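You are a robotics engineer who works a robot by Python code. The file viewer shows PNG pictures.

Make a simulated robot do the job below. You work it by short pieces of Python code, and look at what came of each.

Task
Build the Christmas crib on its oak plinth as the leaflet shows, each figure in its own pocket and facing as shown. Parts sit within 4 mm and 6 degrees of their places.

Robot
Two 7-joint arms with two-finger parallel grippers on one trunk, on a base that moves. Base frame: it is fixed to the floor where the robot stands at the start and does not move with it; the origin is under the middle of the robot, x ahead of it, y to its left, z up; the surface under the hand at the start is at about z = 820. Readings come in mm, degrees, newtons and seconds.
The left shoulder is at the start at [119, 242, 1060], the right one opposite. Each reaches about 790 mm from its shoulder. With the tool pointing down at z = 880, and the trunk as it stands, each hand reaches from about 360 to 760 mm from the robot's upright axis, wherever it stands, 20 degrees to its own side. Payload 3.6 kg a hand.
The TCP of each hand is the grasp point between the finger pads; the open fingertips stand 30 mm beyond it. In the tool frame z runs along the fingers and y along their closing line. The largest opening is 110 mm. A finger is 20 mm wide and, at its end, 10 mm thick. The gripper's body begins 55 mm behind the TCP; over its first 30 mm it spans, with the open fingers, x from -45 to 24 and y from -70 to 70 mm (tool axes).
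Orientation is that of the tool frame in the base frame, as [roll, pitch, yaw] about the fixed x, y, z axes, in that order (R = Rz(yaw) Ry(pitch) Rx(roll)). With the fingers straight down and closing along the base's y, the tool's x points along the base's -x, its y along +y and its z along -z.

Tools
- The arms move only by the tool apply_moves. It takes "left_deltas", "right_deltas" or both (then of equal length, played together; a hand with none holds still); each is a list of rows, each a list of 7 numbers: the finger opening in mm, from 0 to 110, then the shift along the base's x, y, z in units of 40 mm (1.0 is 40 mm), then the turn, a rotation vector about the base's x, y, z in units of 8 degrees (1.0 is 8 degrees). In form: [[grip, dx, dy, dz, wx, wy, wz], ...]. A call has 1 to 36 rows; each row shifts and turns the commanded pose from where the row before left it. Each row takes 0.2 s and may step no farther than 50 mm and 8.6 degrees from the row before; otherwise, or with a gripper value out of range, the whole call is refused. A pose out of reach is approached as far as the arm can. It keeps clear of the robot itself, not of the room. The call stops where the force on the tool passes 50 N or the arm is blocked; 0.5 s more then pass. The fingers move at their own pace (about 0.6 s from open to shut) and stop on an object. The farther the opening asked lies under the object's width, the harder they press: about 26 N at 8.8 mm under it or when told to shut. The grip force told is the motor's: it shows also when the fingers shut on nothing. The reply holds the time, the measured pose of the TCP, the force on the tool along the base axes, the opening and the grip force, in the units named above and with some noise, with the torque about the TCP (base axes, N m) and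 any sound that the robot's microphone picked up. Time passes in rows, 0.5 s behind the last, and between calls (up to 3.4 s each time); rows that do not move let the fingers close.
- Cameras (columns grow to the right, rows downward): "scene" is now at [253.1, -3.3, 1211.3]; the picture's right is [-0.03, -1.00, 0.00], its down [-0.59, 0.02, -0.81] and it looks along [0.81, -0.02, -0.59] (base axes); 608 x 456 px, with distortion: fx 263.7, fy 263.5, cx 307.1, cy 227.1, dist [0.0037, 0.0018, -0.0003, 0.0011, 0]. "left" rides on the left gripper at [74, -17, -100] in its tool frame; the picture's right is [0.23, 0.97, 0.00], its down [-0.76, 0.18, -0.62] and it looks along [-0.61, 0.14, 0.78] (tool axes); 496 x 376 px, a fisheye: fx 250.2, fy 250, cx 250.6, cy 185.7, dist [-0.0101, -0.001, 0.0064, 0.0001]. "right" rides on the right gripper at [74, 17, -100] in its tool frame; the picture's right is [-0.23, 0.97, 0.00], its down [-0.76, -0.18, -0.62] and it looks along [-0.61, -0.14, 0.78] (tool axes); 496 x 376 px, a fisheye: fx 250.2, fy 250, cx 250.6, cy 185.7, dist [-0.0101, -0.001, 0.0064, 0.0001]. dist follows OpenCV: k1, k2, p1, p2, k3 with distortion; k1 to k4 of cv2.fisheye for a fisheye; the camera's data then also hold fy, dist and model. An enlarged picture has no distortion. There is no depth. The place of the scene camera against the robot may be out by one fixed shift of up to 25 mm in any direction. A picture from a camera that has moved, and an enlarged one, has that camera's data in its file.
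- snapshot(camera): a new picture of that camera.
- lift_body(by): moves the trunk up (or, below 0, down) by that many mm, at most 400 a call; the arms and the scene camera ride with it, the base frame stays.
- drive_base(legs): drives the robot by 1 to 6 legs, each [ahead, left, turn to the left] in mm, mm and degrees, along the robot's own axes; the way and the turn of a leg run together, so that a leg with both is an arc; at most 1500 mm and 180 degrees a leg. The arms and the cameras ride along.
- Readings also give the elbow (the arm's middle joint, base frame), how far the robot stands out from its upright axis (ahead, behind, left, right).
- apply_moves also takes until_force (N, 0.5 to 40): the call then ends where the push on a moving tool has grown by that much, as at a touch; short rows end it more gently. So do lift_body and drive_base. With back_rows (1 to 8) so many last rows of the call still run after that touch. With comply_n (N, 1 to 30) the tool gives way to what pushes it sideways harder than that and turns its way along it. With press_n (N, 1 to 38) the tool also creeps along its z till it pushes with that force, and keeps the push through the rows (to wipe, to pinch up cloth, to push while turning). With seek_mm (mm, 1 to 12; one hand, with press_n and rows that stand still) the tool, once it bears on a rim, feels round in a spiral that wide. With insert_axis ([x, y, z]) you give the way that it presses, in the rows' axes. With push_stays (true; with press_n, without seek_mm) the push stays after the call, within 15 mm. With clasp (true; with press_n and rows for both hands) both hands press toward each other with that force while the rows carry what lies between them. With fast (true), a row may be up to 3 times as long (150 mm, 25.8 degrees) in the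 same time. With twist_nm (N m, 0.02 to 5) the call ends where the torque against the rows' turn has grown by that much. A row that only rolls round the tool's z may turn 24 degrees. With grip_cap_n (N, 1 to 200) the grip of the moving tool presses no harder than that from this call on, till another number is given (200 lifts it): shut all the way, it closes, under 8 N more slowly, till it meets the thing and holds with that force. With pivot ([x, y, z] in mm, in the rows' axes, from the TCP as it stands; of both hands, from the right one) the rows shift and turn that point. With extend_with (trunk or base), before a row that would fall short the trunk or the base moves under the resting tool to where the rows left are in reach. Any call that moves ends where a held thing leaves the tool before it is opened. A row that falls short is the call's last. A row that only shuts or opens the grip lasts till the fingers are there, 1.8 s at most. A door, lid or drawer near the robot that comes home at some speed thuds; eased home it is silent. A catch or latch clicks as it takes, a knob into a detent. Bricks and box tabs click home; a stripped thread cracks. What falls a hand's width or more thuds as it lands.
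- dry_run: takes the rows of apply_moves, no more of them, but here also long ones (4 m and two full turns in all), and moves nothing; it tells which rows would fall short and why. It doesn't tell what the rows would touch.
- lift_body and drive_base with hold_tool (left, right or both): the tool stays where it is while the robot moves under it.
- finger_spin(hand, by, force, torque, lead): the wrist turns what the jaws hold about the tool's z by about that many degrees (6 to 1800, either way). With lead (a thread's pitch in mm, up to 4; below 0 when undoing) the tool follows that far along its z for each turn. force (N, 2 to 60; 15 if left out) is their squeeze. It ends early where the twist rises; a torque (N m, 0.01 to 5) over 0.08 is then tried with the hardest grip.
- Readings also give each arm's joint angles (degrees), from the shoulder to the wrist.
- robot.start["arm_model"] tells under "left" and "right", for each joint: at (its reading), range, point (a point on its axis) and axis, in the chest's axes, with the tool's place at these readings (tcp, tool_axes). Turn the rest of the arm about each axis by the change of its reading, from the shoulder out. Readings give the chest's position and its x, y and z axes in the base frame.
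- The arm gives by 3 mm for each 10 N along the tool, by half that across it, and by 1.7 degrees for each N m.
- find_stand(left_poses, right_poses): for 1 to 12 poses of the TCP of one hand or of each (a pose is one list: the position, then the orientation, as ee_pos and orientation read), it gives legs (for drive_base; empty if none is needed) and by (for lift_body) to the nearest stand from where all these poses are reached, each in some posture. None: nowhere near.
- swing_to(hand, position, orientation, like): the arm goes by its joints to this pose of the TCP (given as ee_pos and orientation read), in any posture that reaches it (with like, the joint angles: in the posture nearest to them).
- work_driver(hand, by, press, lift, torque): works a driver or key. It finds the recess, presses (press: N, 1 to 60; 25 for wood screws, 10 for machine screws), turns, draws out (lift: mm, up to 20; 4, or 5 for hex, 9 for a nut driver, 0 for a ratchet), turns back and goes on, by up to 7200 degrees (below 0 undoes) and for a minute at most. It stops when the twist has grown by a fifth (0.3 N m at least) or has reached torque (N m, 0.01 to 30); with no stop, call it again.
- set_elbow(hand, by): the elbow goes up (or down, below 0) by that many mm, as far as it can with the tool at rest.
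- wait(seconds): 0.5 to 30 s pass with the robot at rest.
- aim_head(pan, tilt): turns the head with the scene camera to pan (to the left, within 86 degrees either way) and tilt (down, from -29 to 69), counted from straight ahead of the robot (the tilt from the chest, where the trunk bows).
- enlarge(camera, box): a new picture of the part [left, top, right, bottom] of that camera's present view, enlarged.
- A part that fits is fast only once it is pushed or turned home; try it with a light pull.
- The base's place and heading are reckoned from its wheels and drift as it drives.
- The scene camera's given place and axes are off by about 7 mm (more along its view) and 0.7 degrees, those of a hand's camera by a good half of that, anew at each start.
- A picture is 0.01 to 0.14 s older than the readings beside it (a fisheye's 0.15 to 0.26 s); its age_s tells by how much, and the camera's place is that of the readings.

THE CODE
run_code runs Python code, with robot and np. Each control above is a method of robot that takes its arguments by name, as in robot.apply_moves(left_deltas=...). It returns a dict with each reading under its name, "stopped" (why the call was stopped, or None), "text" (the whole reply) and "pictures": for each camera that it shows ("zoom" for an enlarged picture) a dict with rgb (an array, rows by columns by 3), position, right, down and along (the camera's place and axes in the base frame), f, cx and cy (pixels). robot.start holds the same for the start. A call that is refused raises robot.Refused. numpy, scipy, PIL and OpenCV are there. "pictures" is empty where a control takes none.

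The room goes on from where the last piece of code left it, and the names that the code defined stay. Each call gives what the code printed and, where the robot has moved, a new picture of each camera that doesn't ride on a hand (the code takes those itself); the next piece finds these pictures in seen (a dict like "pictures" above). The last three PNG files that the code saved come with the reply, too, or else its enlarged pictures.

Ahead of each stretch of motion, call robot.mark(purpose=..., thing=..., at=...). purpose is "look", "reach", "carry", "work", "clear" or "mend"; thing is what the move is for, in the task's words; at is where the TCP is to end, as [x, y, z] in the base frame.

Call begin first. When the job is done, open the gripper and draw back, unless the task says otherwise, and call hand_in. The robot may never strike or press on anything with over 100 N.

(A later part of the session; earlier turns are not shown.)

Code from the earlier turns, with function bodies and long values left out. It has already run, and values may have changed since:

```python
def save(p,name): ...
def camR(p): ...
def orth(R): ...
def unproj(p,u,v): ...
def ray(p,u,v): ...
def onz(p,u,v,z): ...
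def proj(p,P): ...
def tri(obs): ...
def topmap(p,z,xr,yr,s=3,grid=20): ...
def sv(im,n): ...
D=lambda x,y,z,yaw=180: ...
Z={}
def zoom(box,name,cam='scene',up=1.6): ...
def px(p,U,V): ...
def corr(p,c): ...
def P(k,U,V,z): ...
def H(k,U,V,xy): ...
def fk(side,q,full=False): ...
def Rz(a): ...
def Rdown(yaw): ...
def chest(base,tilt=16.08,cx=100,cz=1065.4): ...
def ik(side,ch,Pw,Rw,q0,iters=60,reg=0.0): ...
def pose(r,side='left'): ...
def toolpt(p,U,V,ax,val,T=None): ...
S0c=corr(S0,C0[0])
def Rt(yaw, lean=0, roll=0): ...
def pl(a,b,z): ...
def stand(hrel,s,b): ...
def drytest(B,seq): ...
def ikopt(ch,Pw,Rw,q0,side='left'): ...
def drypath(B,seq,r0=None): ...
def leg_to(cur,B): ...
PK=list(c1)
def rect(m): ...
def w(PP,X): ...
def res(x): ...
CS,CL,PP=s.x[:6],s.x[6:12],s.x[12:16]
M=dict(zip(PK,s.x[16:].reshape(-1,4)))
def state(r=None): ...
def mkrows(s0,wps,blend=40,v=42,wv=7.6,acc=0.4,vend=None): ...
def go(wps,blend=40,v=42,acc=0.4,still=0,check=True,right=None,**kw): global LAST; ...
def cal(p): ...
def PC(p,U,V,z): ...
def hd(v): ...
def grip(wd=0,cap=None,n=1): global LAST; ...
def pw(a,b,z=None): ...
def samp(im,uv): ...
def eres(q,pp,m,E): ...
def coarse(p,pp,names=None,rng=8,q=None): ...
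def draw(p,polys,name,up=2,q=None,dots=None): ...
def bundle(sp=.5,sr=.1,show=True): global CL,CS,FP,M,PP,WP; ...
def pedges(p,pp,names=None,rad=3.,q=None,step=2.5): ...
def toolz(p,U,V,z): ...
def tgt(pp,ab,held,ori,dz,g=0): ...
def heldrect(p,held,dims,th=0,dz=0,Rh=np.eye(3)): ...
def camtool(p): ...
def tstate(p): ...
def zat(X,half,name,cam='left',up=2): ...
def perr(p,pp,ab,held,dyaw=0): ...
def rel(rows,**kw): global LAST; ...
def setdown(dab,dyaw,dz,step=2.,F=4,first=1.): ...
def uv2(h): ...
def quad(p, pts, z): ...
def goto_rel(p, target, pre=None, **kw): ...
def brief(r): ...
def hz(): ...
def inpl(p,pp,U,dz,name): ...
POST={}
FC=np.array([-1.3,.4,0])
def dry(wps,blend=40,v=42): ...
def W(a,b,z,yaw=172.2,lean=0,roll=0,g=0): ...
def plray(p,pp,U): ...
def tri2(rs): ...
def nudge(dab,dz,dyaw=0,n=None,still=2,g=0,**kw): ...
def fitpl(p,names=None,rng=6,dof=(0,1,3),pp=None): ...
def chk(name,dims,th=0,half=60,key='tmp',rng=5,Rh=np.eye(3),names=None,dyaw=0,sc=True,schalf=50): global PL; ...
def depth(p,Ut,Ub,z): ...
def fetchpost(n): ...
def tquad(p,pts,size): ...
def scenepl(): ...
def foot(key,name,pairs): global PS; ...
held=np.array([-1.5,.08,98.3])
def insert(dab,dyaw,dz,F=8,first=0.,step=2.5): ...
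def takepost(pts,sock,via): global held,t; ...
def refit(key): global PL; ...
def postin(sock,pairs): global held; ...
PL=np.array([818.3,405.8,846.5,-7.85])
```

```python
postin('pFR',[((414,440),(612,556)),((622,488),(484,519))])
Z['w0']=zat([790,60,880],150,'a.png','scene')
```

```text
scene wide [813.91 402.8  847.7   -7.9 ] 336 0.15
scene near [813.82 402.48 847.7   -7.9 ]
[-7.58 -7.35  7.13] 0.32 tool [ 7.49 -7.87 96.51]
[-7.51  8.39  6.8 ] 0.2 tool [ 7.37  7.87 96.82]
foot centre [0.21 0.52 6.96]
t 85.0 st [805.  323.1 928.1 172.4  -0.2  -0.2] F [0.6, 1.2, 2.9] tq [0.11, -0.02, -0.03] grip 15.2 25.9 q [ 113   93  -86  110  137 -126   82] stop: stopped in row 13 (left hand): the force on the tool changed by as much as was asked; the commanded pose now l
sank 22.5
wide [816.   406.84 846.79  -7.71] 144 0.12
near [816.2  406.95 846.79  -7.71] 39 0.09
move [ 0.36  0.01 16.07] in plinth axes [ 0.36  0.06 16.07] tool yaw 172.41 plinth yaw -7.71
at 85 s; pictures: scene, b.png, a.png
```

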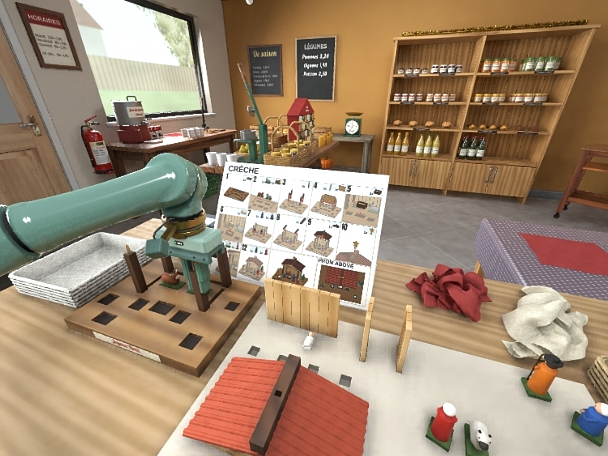

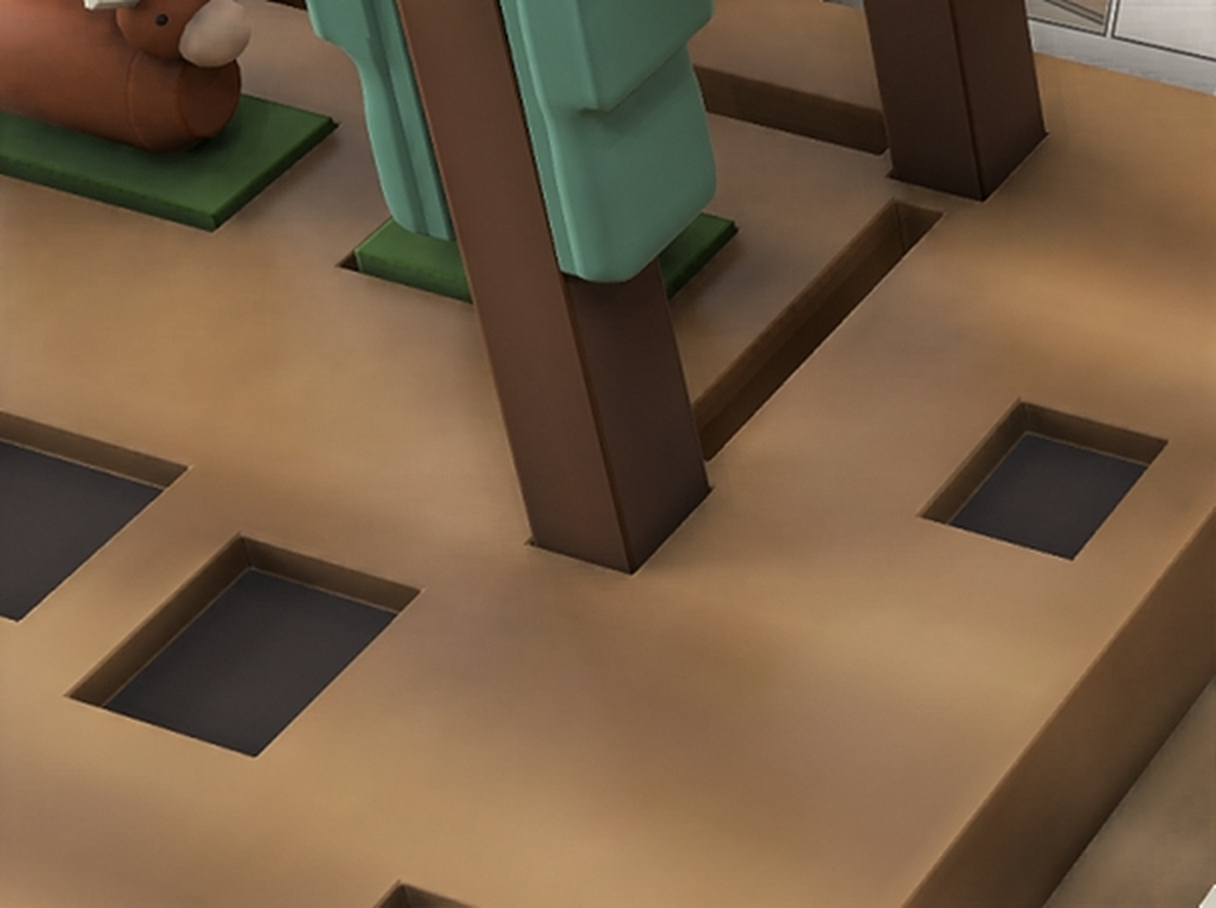

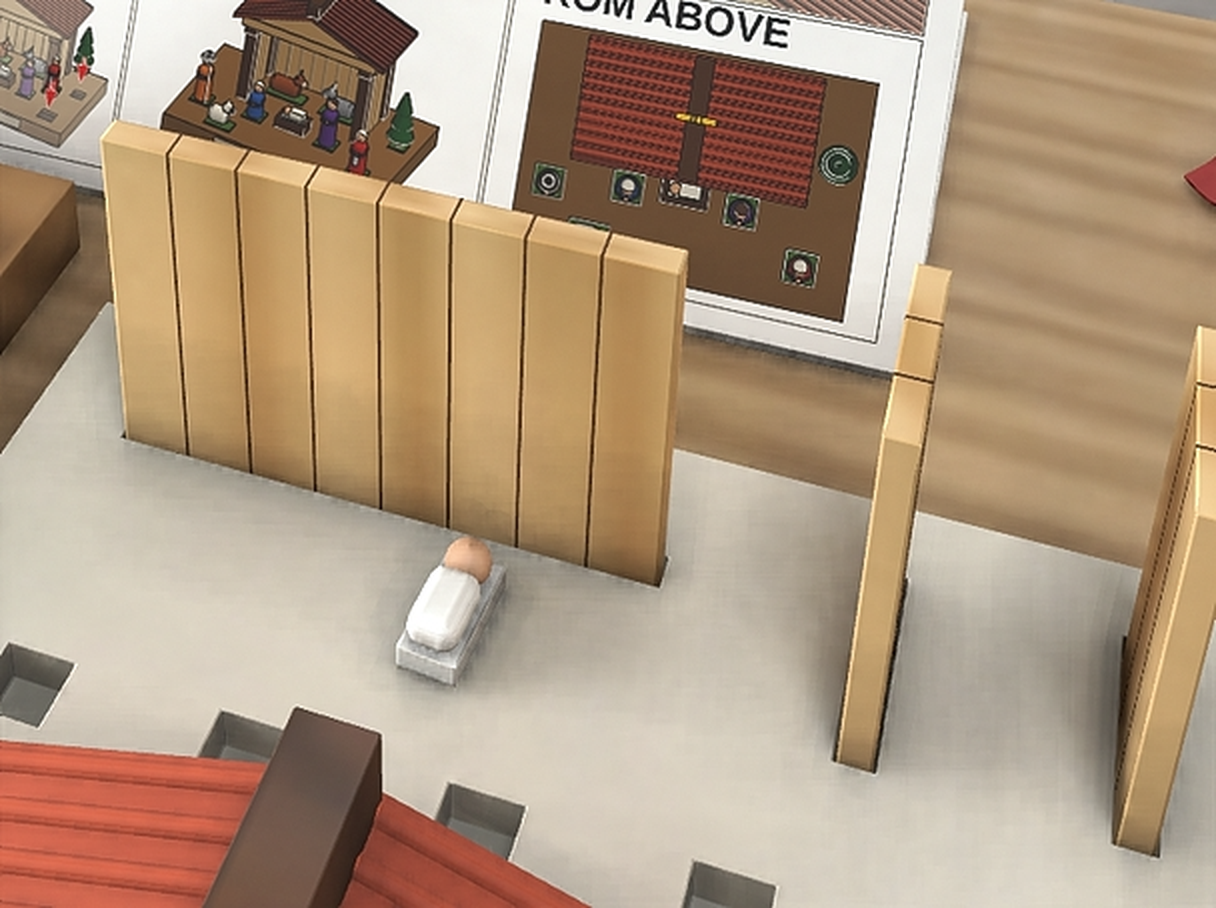

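```python
def T2(*obs): return tri([(cal(Z[k]),*px(Z[k],u,v)) for k,u,v in obs])
def toPL(X,pp=None): pp=PL if pp is None else pp; return Rz(pp[3]).T@(np.array(X)-pp[:3])
PL=np.array([817.8,406,846.7,-7.82])
print([T2(('p3',*a),('w0',*b)) for a,b in [((303,900),(684,270)),((305,929),(688,250)),((913,824),(101,141)),((73,803),(885,440)),((44,809),(921,444)),((125,995),(918,265))]])
bw=np.array([PC('p3',*x,936.5) for x in [(303,900),(305,929),(909,855),(913,824)]]);w1=np.array([PC('p3',*x,936.5) for x in [(44,809),(73,803),(125,995),(93,997)]])
print(bw,bw.mean(0),hd(bw[3]-bw[0]),np.linalg.norm(bw[3]-bw[0]));print(w1,w1.mean(0),hd(w1[2]-w1[1]),np.linalg.norm(w1[2]-w1[1]))
Sn=robot.snapshot(camera='scene')['pictures']['scene'];Sn['cam']='scene'
X=tri([(S0c,160,90),(cal(Sn),226,161)]);print('leaflet top',X,toPL(X[0]),'bottom',toPL(PC(Sn,208,272,822)))
g=bw.mean(0)
print(dry([[805,323,1022,172.2,0,0,32],[g[0],g[1],1000,82,0,0,30],[g[0],g[1],920,82,0,0,30],[g[0],g[1],985,82,0,0,0],W(70,-200,1080,82),W(78.7,0,1080,82),W(78.7,0,950,82)],blend=20))
```

```text
[(array([792.64,  46.64, 935.75]), [0.7, 0.7]), (array([801.15,  45.72, 934.42]), [0.0, 0.0]), (array([813.23, 188.23, 933.06]), [0.1, 0.1]), (array([755.14,   2.14, 932.48]), [0.0, 0.0]), (array([754.32,  -4.67, 933.57]), [0.1, 0.1]), (array([809.41,  -4.8 , 931.65]), [0.4, 0.4])]
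[[791.98  47.42 936.5 ]
 [799.91  45.95 936.5 ]
 [819.14 186.42 936.5 ]
 [811.07 186.67 936.5 ]] [805.52 116.62 936.5 ] 82.1915810484887 140.55693947706516
[[753.11  -3.63 936.5 ]
 [753.55   3.24 936.5 ]
 [806.22  -2.96 936.5 ]
 [804.57 -11.05 936.5 ]] [779.36  -3.6  936.5 ] -6.718220615677652 53.03970992354386
leaflet top (array([1152.61,  419.79, 1069.27]), [5.2, 5.2]) [329.82  59.21 222.57] bottom [129.68  11.25 -24.7 ]
every row is in reach
at 85 s; pictures: scene
```

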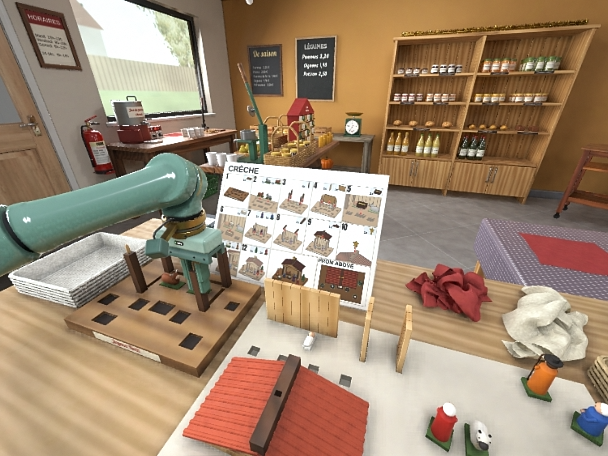

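```python
s=state();robot.mark(purpose='clear',thing='post',at=[float(s[0]),float(s[1]),1005]);grip(32)
g=np.array([805.8,116.8,0])-Rt(82.2)@FC;robot.mark(purpose='reach',thing='back wall',at=[float(g[0]),float(g[1]),920])
go([[s[0],s[1],1020,170,0,0,32],[g[0],g[1],995,83,0,0,30],[g[0],g[1],920,82.2,0,0,28]],blend=[20,22],still=2,acc=.3)
Z['g']=zoom([130,0,400,230],'a.png','left',2.2);Z['g']['tool']=camtool(Z['g']);print(tstate(Z['g']))
Z['gs']=zat([805,117,910],100,'b.png','scene')
```

```text
t 86.0 st [804.7 321.3 928.1 172.4  -0.2  -0.2] F [0.7, 0.0, 0.7] tq [0.0, 0.0, -0.02] grip 32.3 0.1 q [ 113   93  -86  110  138 -125   82] stop: 
t 90.3 st [805.3 119.  919.3  82.    0.    0. ] F [0.3, 0.4, -0.3] tq [0.06, 0.0, 0.0] grip 28.5 0.1 q [  98   62  -72  108  136 -127   22] stop: 
[804.83 119.16 917.58  81.9   -0.01   0.05]
at 90 s; pictures: scene, a.png, b.png
```

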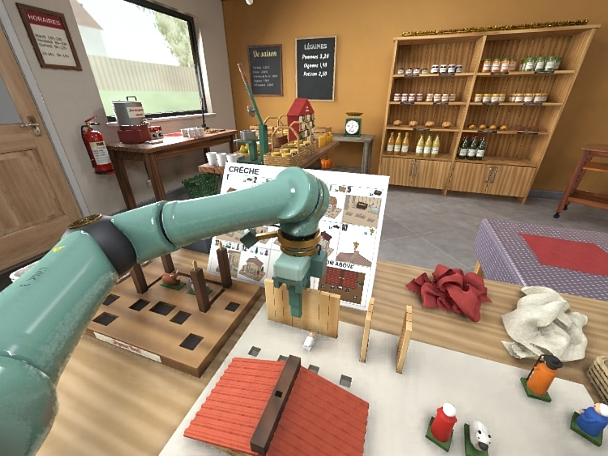

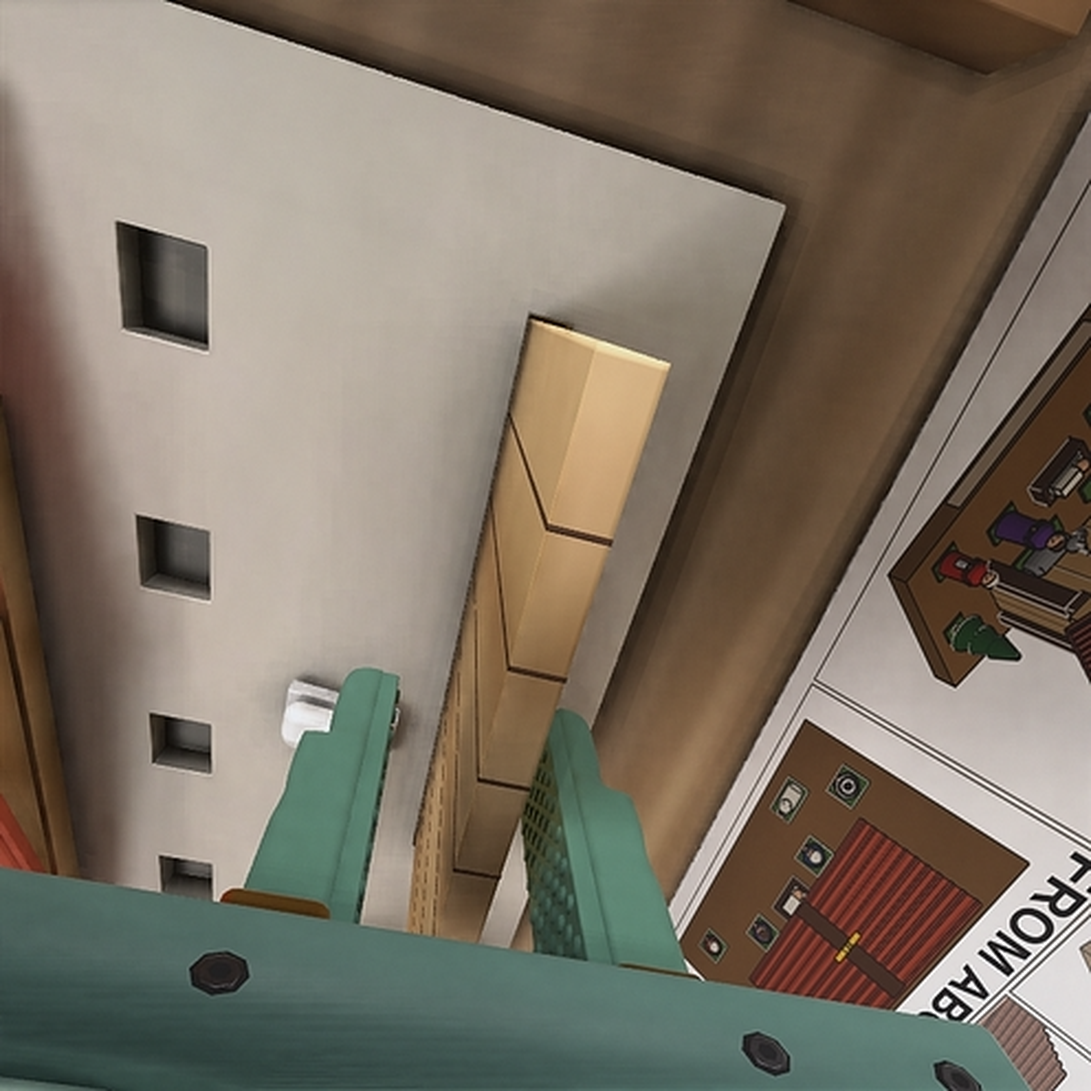

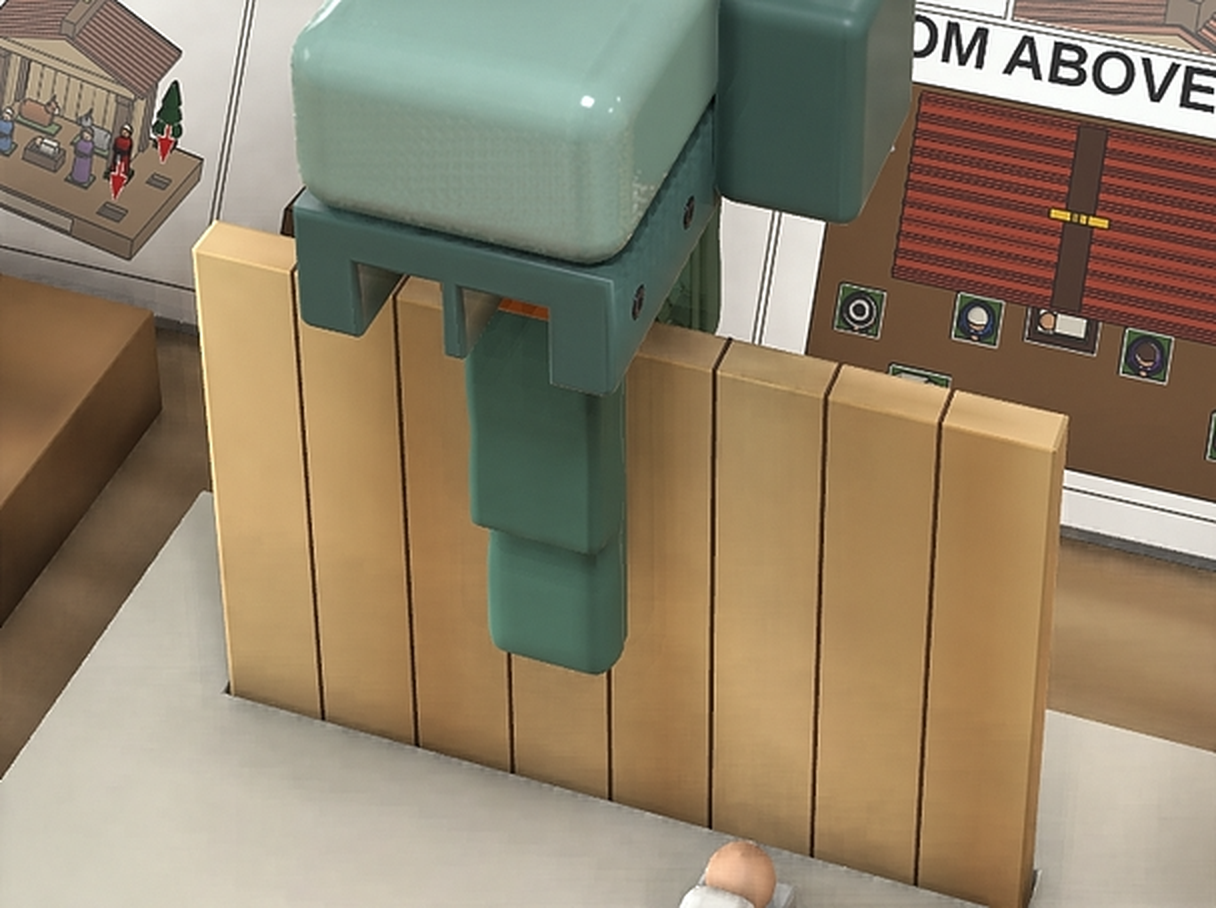

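```python
p=Z['g']
for z in (-16,-18):
    q=np.array([toolz(p,*u,z) for u in [(593,347),(670,369),(547,527),(612,543),(508,669),(566,680),(477,780),(529,788),(453,871),(500,877)]]);m=(q[::2]+q[1::2])/2;print(z,m.round(1).tolist(),(q[1::2]-q[::2])[:,1],hd(m[0]-m[-1]))
print('slot',toolz(p,529,314,82),toolz(p,413,846,82))
```

```text
-16 [[68.4, 2.8, -16.0], [51.0, 3.1, -16.0], [33.2, 3.1, -16.0], [15.6, 3.1, -16.0], [-2.3, 3.3, -16.0]] [8.37 8.03 7.98 7.9  7.83] -0.3665010403725941
-18 [[68.4, 2.5, -18.0], [51.5, 2.7, -18.0], [34.0, 2.7, -18.0], [16.8, 2.7, -18.0], [-0.7, 2.9, -18.0]] [8.18 7.85 7.8  7.72 7.65] -0.366501040372594
slot [69.79 -1.97 82.  ] [-74.56  -0.9   82.  ]
at 90 s; pictures: none, as the robot has not moved
```

```python
d=p['tool'][1]@[0,2.7,0];rel([[20,*d,0,0,.35],[0,0,0,0],[0,0,0,0],[0,0,0,0]])
held=np.array([-2.8,.2,95.]);t=tgt(PL,M['wB'],held,(82.2,0,0),12);print(np.array(t));s=state()
robot.mark(purpose='carry',thing='back wall',at=[float(t[0]),float(t[1]),925])
r=go([[s[0],s[1],1000,82.2,0,0,0],W(62,-225,1080,82.2),[t[0],t[1],1080,82.2,0,0,0],t],blend=[25,30,22],still=2,acc=.3)
if r and not r['stopped']:
    p=Z['h']=zoom([130,0,400,230],None,'left',2);p['tool']=camtool(p);Z['hw']=p
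    pp,E,e=fitpl(p,rng=4,dof=(0,1,2,3),pp=PL);print(pp,len(E),e);PL=pp
    draw(p,[(w(pp,rect(M[n])),(0,255,255)) for n in PK]+[(heldrect(p,held,(142.4,7.6)),(255,0,255))],'a.png',dots=E);perr(p,pp,M['wB'],held)
    Z['hs']=zat(w(PP,[78,0,15]),110,'b.png','scene')
```

```text
t 91.4 st [808.6 119.5 919.1  82.4  -0.    0.1] F [0.2, 0.1, 1.6] tq [0.01, 0.02, -0.04] grip 7.0 25.7 q [  99   62  -72  107  136 -128   22] stop: 
[895.98 398.08 953.7   82.2    0.     0.     0.  ]
t 95.1 st [895.3 397.2 955.   81.9   0.3  -0.1] F [0.1, -0.2, -0.9] tq [-0.02, -0.03, 0.0] grip 7.0 25.7 q [ 136   84 -108   78  136 -128  -30] stop: 
[816.69 406.3  847.5   -7.72] 198 0.2344365248489485
move [  0.29   1.31 -10.7 ] in plinth axes [  0.11   1.34 -10.7 ] tool yaw 81.94 plinth yaw -7.72
at 95 s; pictures: scene, a.png, b.png
```

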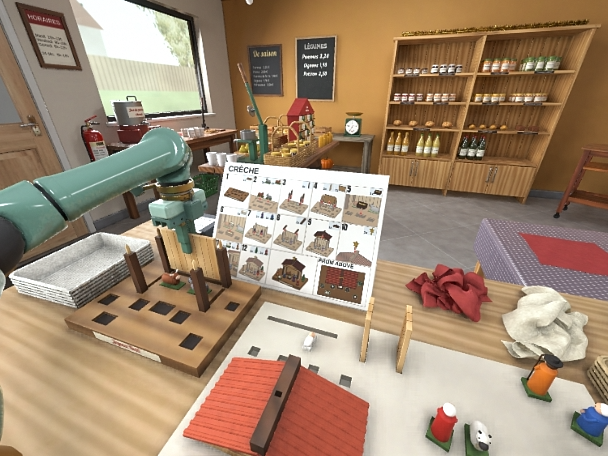

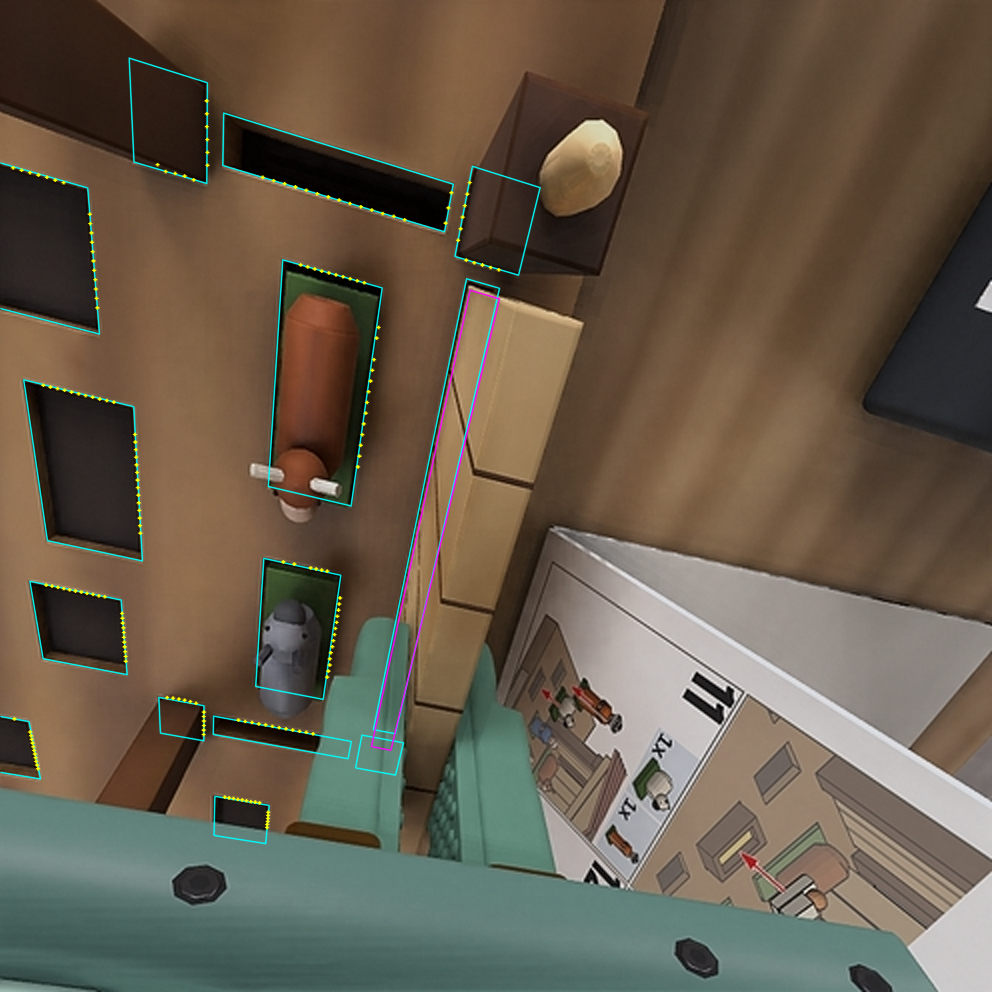

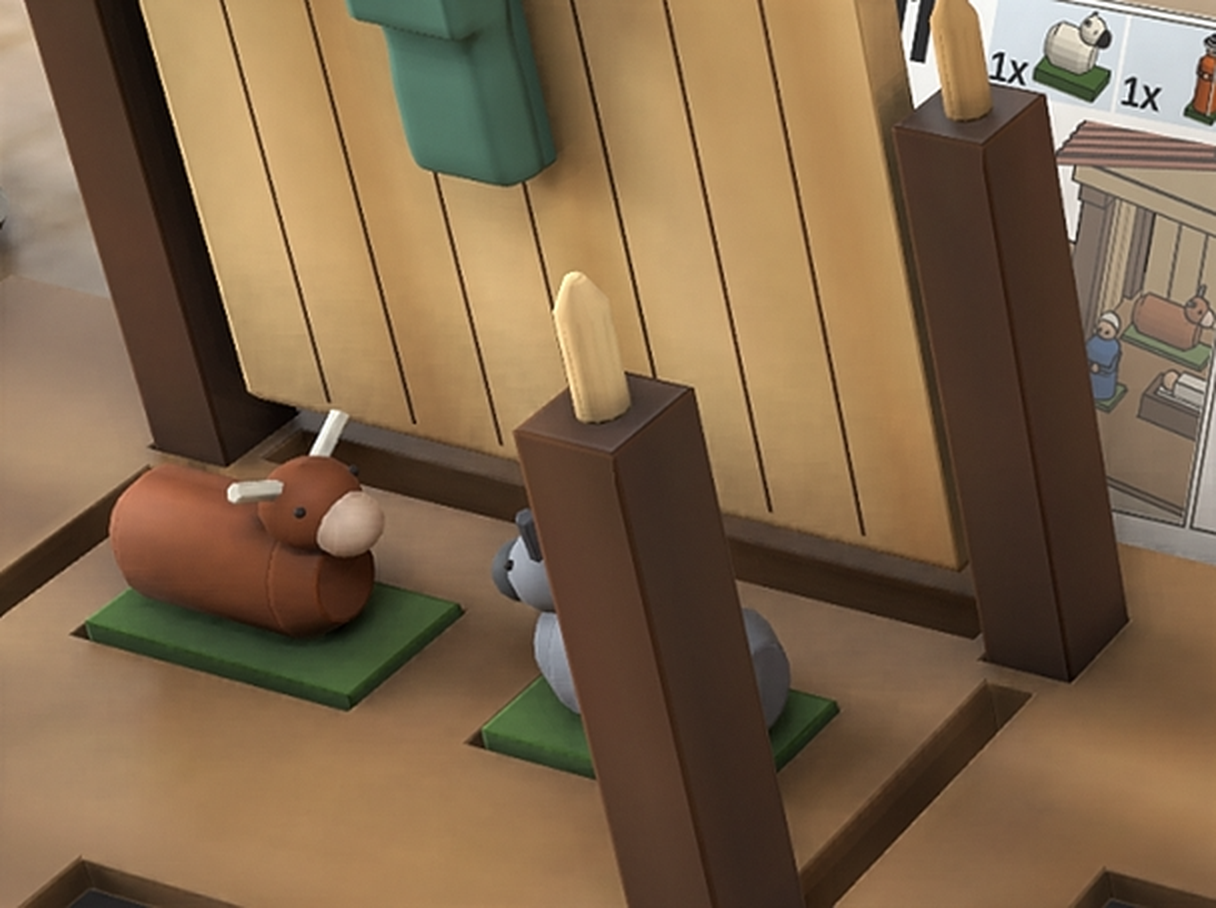

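```python
p=Z['h']
q=np.array([toolz(p,*u,-15.5) for u in [(512,304),(582,324),(471,472),(532,486),(441,600),(492,611),(417,704),(461,712)]]);m=(q[::2]+q[1::2])/2;print(m.round(2).tolist(),hd(m[0]-m[-1]))
Z['h']=zat(w(PL,[78.7,60,5]),38,'a.png');pp,E,e=fitpl(Z['h'],rng=0,dof=(0,1),pp=PL);print(pp,len(E),e)
draw(Z['h'],[(w(pp,rect(M[n])),(0,255,255)) for n in PK],'a.png',dots=E)
PS=fitpl(Z['hs'],rng=3,dof=(0,1,3),pp=np.array([813.85,402.6,847.7,-7.88]));print(PS[0],PS[2]);PS=PS[0]
X,e=tri2([plray(p,PL,(468,287)),plray(Z['hs'],PS,(247,391))]);print(X-[78.74,0,0],e)
print(inpl(Z['hs'],PS,(958,570),X[2],'wB'),'slot',inpl(Z['hs'],PS,(973,638),0,'wB'),inpl(Z['hs'],PS,(260,455),0,'wB'))
```

```text
[[68.68, -0.41, -15.5], [51.05, -0.29, -15.5], [33.45, -0.19, -15.5], [15.45, 0.06, -15.5]] -0.50553700839692
[816.86 406.12 847.5   -7.72] 44 0.3119966411055357
[813.79 402.55 847.7   -7.87] 0.24298178849065893
[-4.31 70.39 14.4 ] 0.13484571495014613
[ -4.94 -71.78  14.4 ] slot [ -4.04 -71.49   0.  ] [-3.66 72.59  0.  ]
at 95 s; pictures: a.png
```

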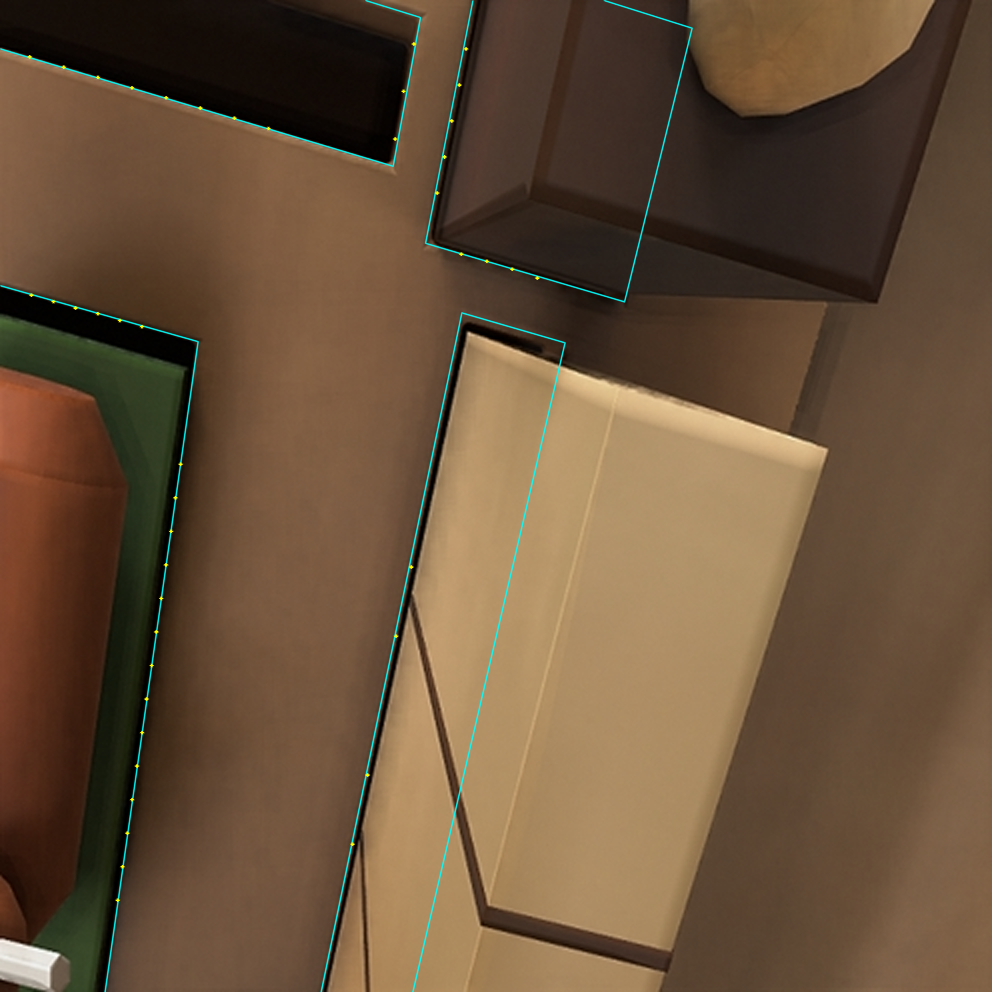

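```python
held=np.array([-2.6,0,91.3])
insert((.5,.55),0,35,first=8,F=8)
Z['tmp']=zat(w(PP,[78,0,40]),125,'b.png','scene')
```

```text
t 98.6 st [896.3 397.1 922.7  81.9   0.2  -0.1] F [-0.6, 1.2, 2.5] tq [0.03, 0.02, 0.06] grip 7.0 25.8 q [ 131   85 -108   79  132 -120  -35] stop: stopped in row 13 (left hand): the force on the tool changed by as much as was asked; the commanded pose now l
sank 31.5
at 99 s; pictures: scene, b.png
```

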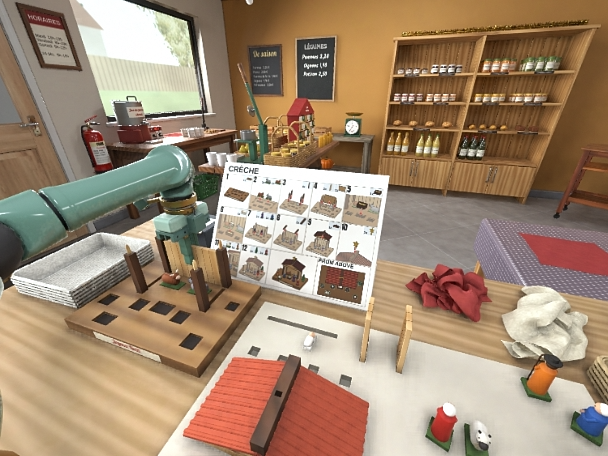

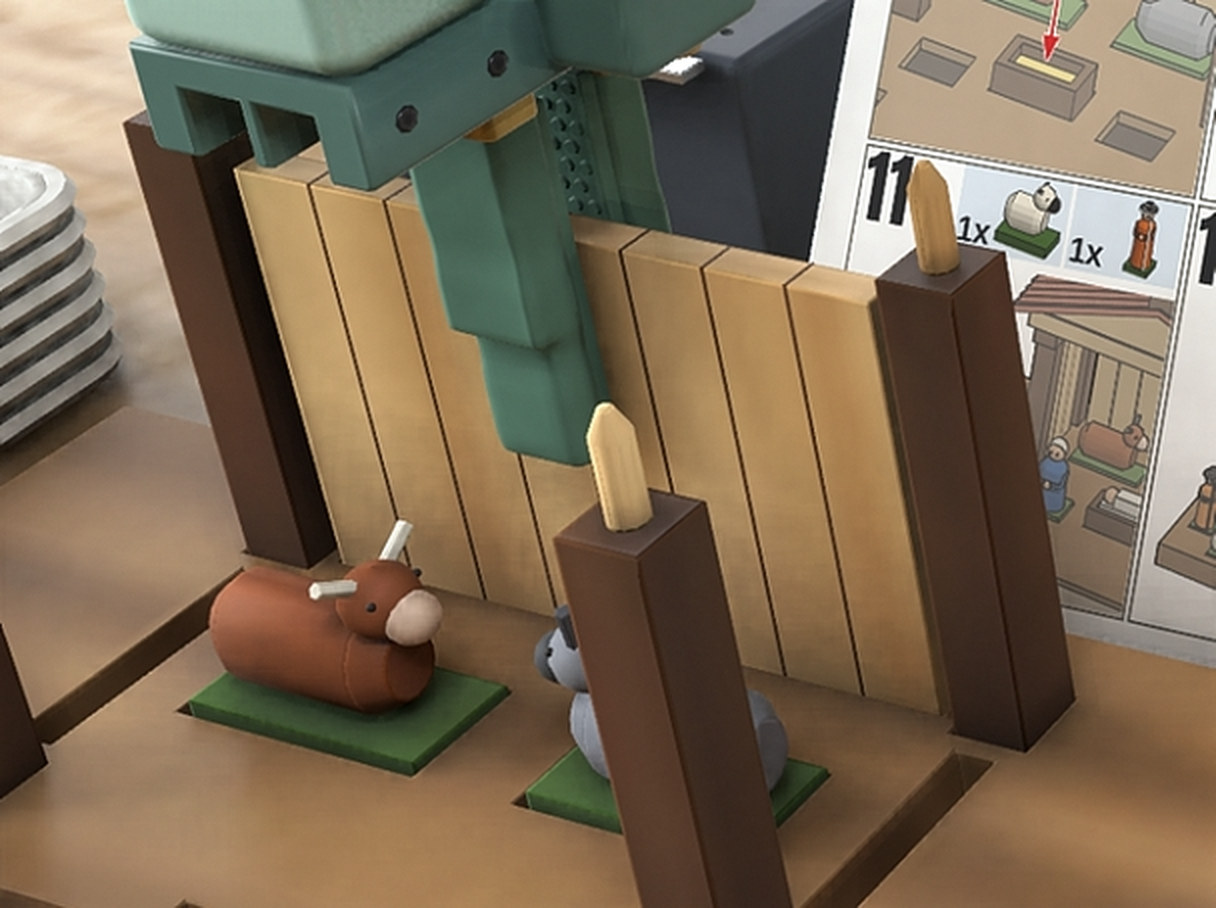

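```python
def fetchwall(c,ztop=1025):
    s=state();robot.mark(purpose='clear',thing='wall',at=[float(s[0]),float(s[1]),1005]);grip(26)
    g=np.r_[c,0]-Rt(172.2)@FC;robot.mark(purpose='reach',thing='side wall',at=[float(g[0]),float(g[1]),920])
    go([[s[0],s[1],ztop,s[3]+.02*(172.2-s[3]),0,0,26],[g[0],g[1],1005,172,0,0,28],[g[0],g[1],920,172.2,0,0,28]],blend=[20,25],still=2,acc=.3)
    Z['g']=zat([g[0],g[1],900],50,'a.png');print(tstate(Z['g']))
fetchwall([780.5,-3.8])
```

```text
t 99.1 st [896.1 397.3 922.3  81.9   0.2   0. ] F [0.9, -0.7, -0.3] tq [0.0, 0.0, 0.01] grip 26.1 0.1 q [ 131   85 -108   79  132 -120  -35] stop: 
t 103.6 st [779.2  -2.8 919.2 172.2  -0.3   0.2] F [0.9, -0.2, 0.2] tq [-0.02, 0.0, 0.01] grip 27.6 0.1 q [ 134   38 -121  100  137  -89  101] stop: 
[778.76  -3.27 917.85 172.07  -0.31   0.16]
at 104 s; pictures: scene, a.png
```

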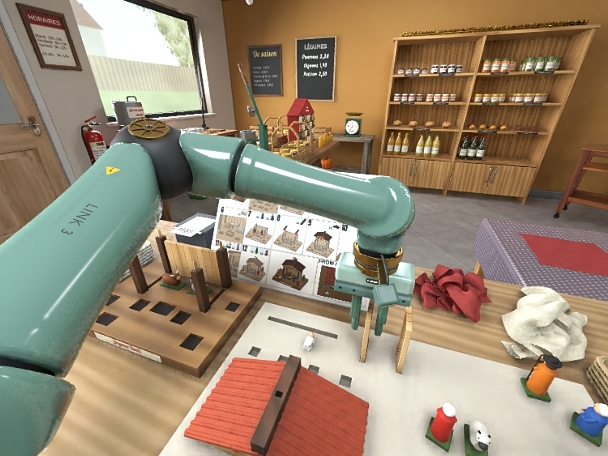

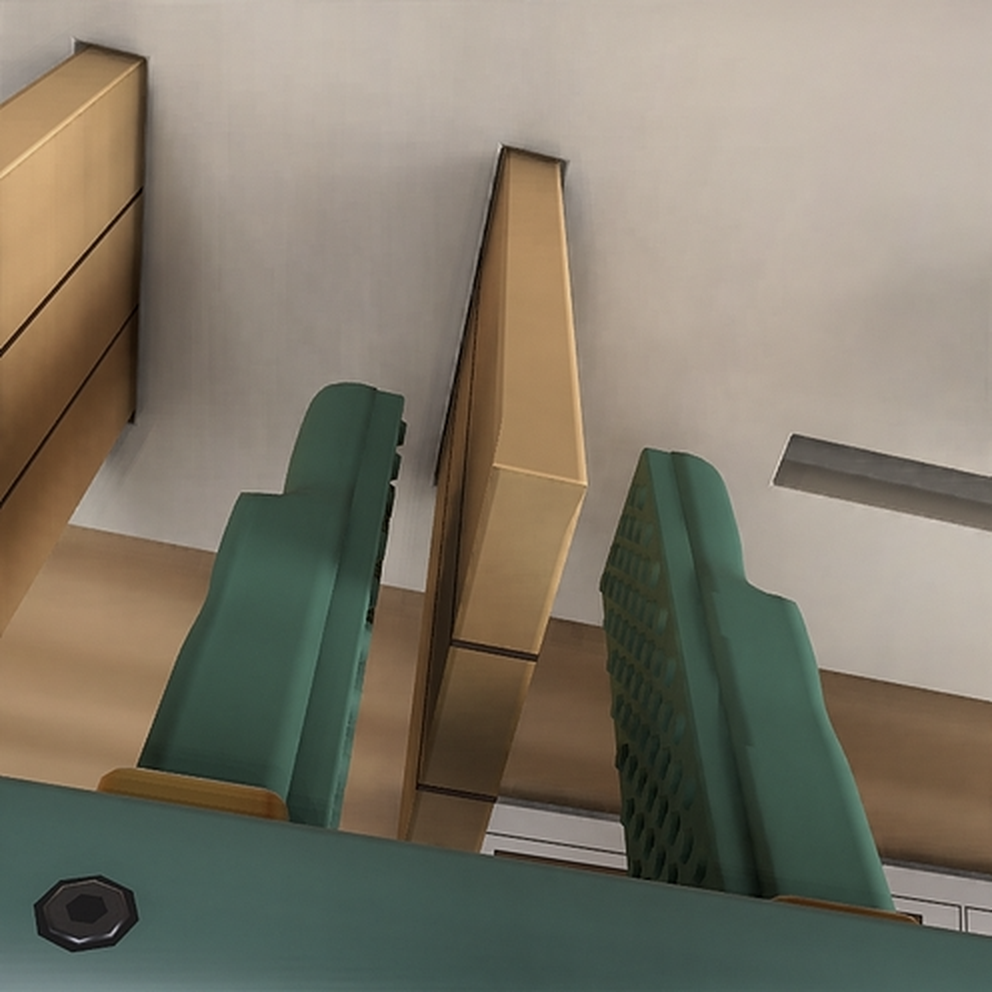

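```python
def takewall(pts):
    global held
    p=Z['g'];f=lambda z:np.array([toolz(p,*u,z) for u in pts]);q=f(-15.);m=(q[::2]+q[1::2])/2;z=-100+85*35.3/(m[0,0]-m[2,0]);q=f(z);m=(q[::2]+q[1::2])/2;th=hd(m[0]-m[2]);c=m[0]+(m[2]-m[0])*.75
    print('top centre',c,'th',th,(q[1::2]-q[::2])[:,1]);d=p['tool'][1]@[0,c[1]-.2,0]
    if abs(c[1]-.2)>.8 or abs(th)>1: rel([[20,*d,0,0,-th],[0,0,0,0],[0,0,0,0],[0,0,0,0]])
    else: grip(0)
    held=np.array([c[0],0,z+106.8])
takewall([(496,464),(587,486),(451,643),(537,658),(417,787),(496,799)])
PL=np.array([818,407,847.3,-7.82])
t=tgt(PL,M['wL'],held,(172.2,0,0),10);print(held,np.array(t));s=state()
robot.mark(purpose='carry',thing='side wall',at=[float(t[0]),float(t[1]),925])
wp=[[s[0],s[1],985,172.2,0,0,0],W(40,-150,1072),[t[0],t[1],1072,172.2,0,0,0],t]
r=go(wp,blend=[25,40,18],still=2,acc=.3)
if r and not r['stopped']: chk('wL',(53,7.6),0,half=45,key='h',schalf=70)
```

```text
top centre [ -1.69  -2.51 -16.09] th 0.01262771522779415 [7.56 7.81 7.84]
t 104.7 st [780.5  -5.  919.9 172.2  -0.3   0.2] F [0.5, -0.3, 0.3] tq [-0.02, -0.02, 0.03] grip 7.4 25.9 q [ 134   38 -121  100  137  -89  101] stop: 
[-1.69  0.   90.71] [866.75 485.11 948.01 172.2    0.     0.     0.  ]
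NOT RUN left hand would fall short: row 12, 13, 14, 15 (row 12: joint 1, 5 at its end (1 is at the shoulder); short by 11.0 mm and 0.0 degrees; another posture of the arm reaches the last pose; with extend_with the robot looks for a place from which the rows are in reach)
at 105 s; pictures: scene
```

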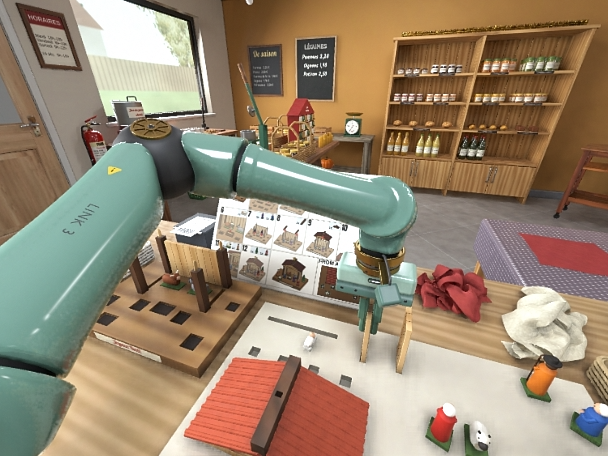

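```python
s=state()
opts={'low':[[s[0],s[1],985,172.2,0,0,0],W(39,-150,1052),[t[0],t[1],1055,172.2,0,0,0],t],
'front':[[s[0],s[1],975,172.2,0,0,0],W(-50,-100,985),W(-45,30,1072),[t[0],t[1],1072,172.2,0,0,0],t],
'front2':[[s[0],s[1],975,172.2,0,0,0],W(-50,-90,975),W(0,10,1072),[t[0],t[1],1072,172.2,0,0,0],t],
'back':[[s[0],s[1],985,172.2,0,0,0],W(100,-180,1072),W(100,-60,1072),[t[0],t[1],1072,172.2,0,0,0],t],
'yaw':[[s[0],s[1],985,172.2,0,0,0],W(50,-150,1072,150),W(45,0,1072,160),[t[0],t[1],1072,172.2,0,0,0],t]}
for k,v in opts.items(): print(k,dry(v,blend=25))
```

```text
low left hand would fall short: row 14 (row 14: joint 1, 5, 6 at its end (1 is at the shoulder); short by 42.0 mm and 0.0 degrees; another posture of the arm reaches the last pose; with extend_with the robot looks for a place from whi
front every row is in reach
front2 every row is in reach
back left hand would fall short: row 16 (row 16: joint 1, 5, 6 at its end (1 is at the shoulder); short by 25.0 mm and 0.0 degrees; another posture of the arm reaches the last pose; with extend_with the robot looks for a place from whi
yaw left hand would fall short: row 13, 14 (row 13: joint 1, 5 at its end (1 is at the shoulder); short by 21.0 mm and 2.0 degrees; another posture of the arm reaches the last pose; with extend_with the robot looks for a place from wh
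at 105 s; pictures: scene
```

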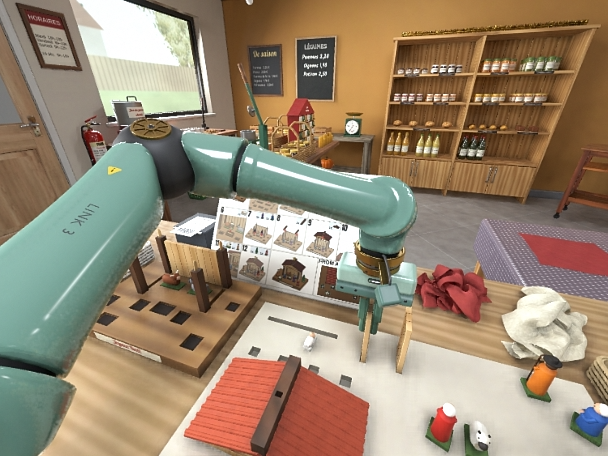

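```python
wp=[[s[0],s[1],975,172.2,0,0,0],W(-52,-125,980),W(-48,-45,1015),W(30,25,1066),[t[0],t[1],1066,172.2,0,0,0]]
r=go(wp,blend=[25,35,30,25],acc=.3)
if r and not r['stopped']:
    Z['tmp']=zat(w(PP,[40,84,110]),90,'b.png','scene');print(np.array(t)[:3]-state()[:3])
```

```text
t 109.3 st [ 866.5  484.3 1066.1  172.1    0.2   -0.1] F [0.4, -0.2, 0.5] tq [0.0, 0.02, 0.01] grip 7.4 26.1 q [  17  106   15   63  154 -143   54] stop: 
[   0.25    0.81 -118.09]
at 109 s; pictures: scene, b.png
```

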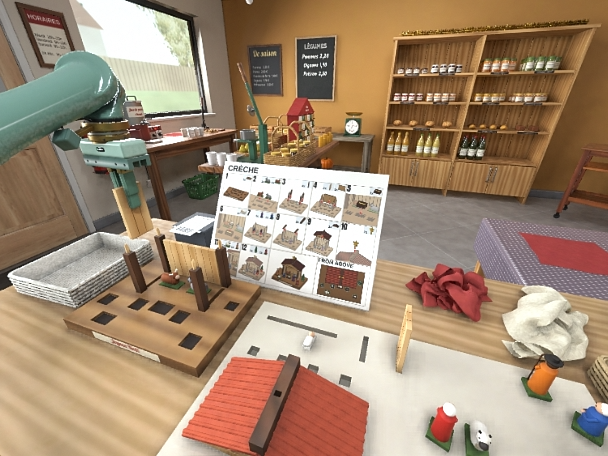

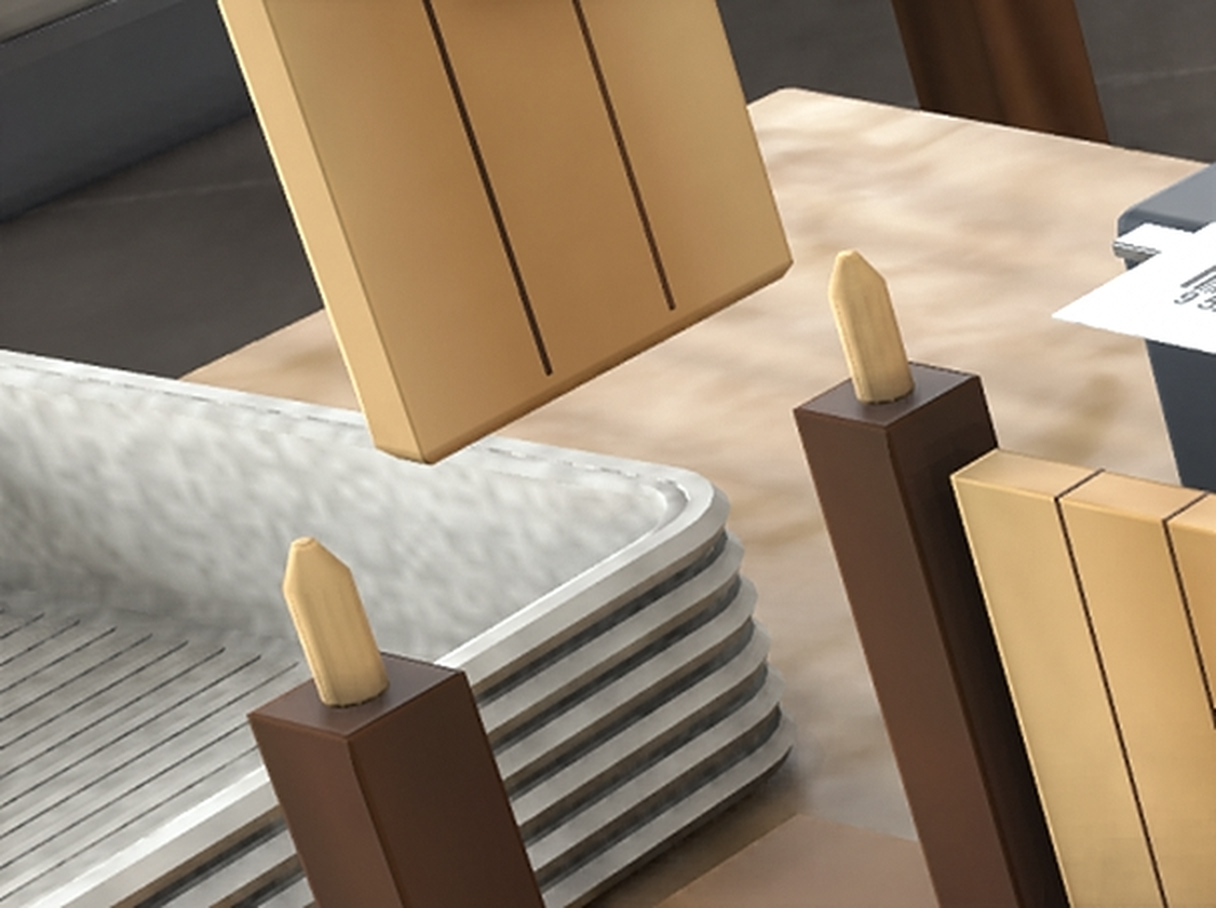

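```python
p=zat(w(PL,[0,30,0]),150,None);pp,E,e=fitpl(p,rng=5,dof=(0,1,2,3),pp=PL);print(pp,len(E),e);d=perr(p,pp,M['wL'],held)
if np.abs(d[:2]).max()<5 and abs(pp[2]-847)<4:
    s=state();tt=[s[0]+d[0],s[1]+d[1],s[2]+d[2]+9,172.2,0,0,0];PL=pp
    r=go([[tt[0],tt[1],s[2]-25,172.2,0,0,0],tt],blend=10,v=25,still=2,acc=.3)
    chk('wL',(53,7.6),0,half=45,key='h',schalf=70)
```

```text
[817.1  406.9  847.82  -7.75] 198 0.23946912467604095
move [   0.5     2.3  -126.62] in plinth axes [   0.18    2.35 -126.62] tool yaw 172.14 plinth yaw -7.75
t 111.5 st [866.  487.1 947.6 172.7  -0.1   0. ] F [-0.2, 0.4, 0.0] tq [0.05, 0.01, -0.02] grip 7.4 25.9 q [  52   98  -31   74  136 -120   43] stop: 
wide [817.01 407.05 846.8   -7.71] 121 0.17
near [817.22 407.18 846.8   -7.71] 34 0.14
move [ 1.11 -1.62 -9.8 ] in plinth axes [ 1.32 -1.45 -9.8 ] tool yaw 172.58 plinth yaw -7.71
at 112 s; pictures: scene, a.png, b.png
```

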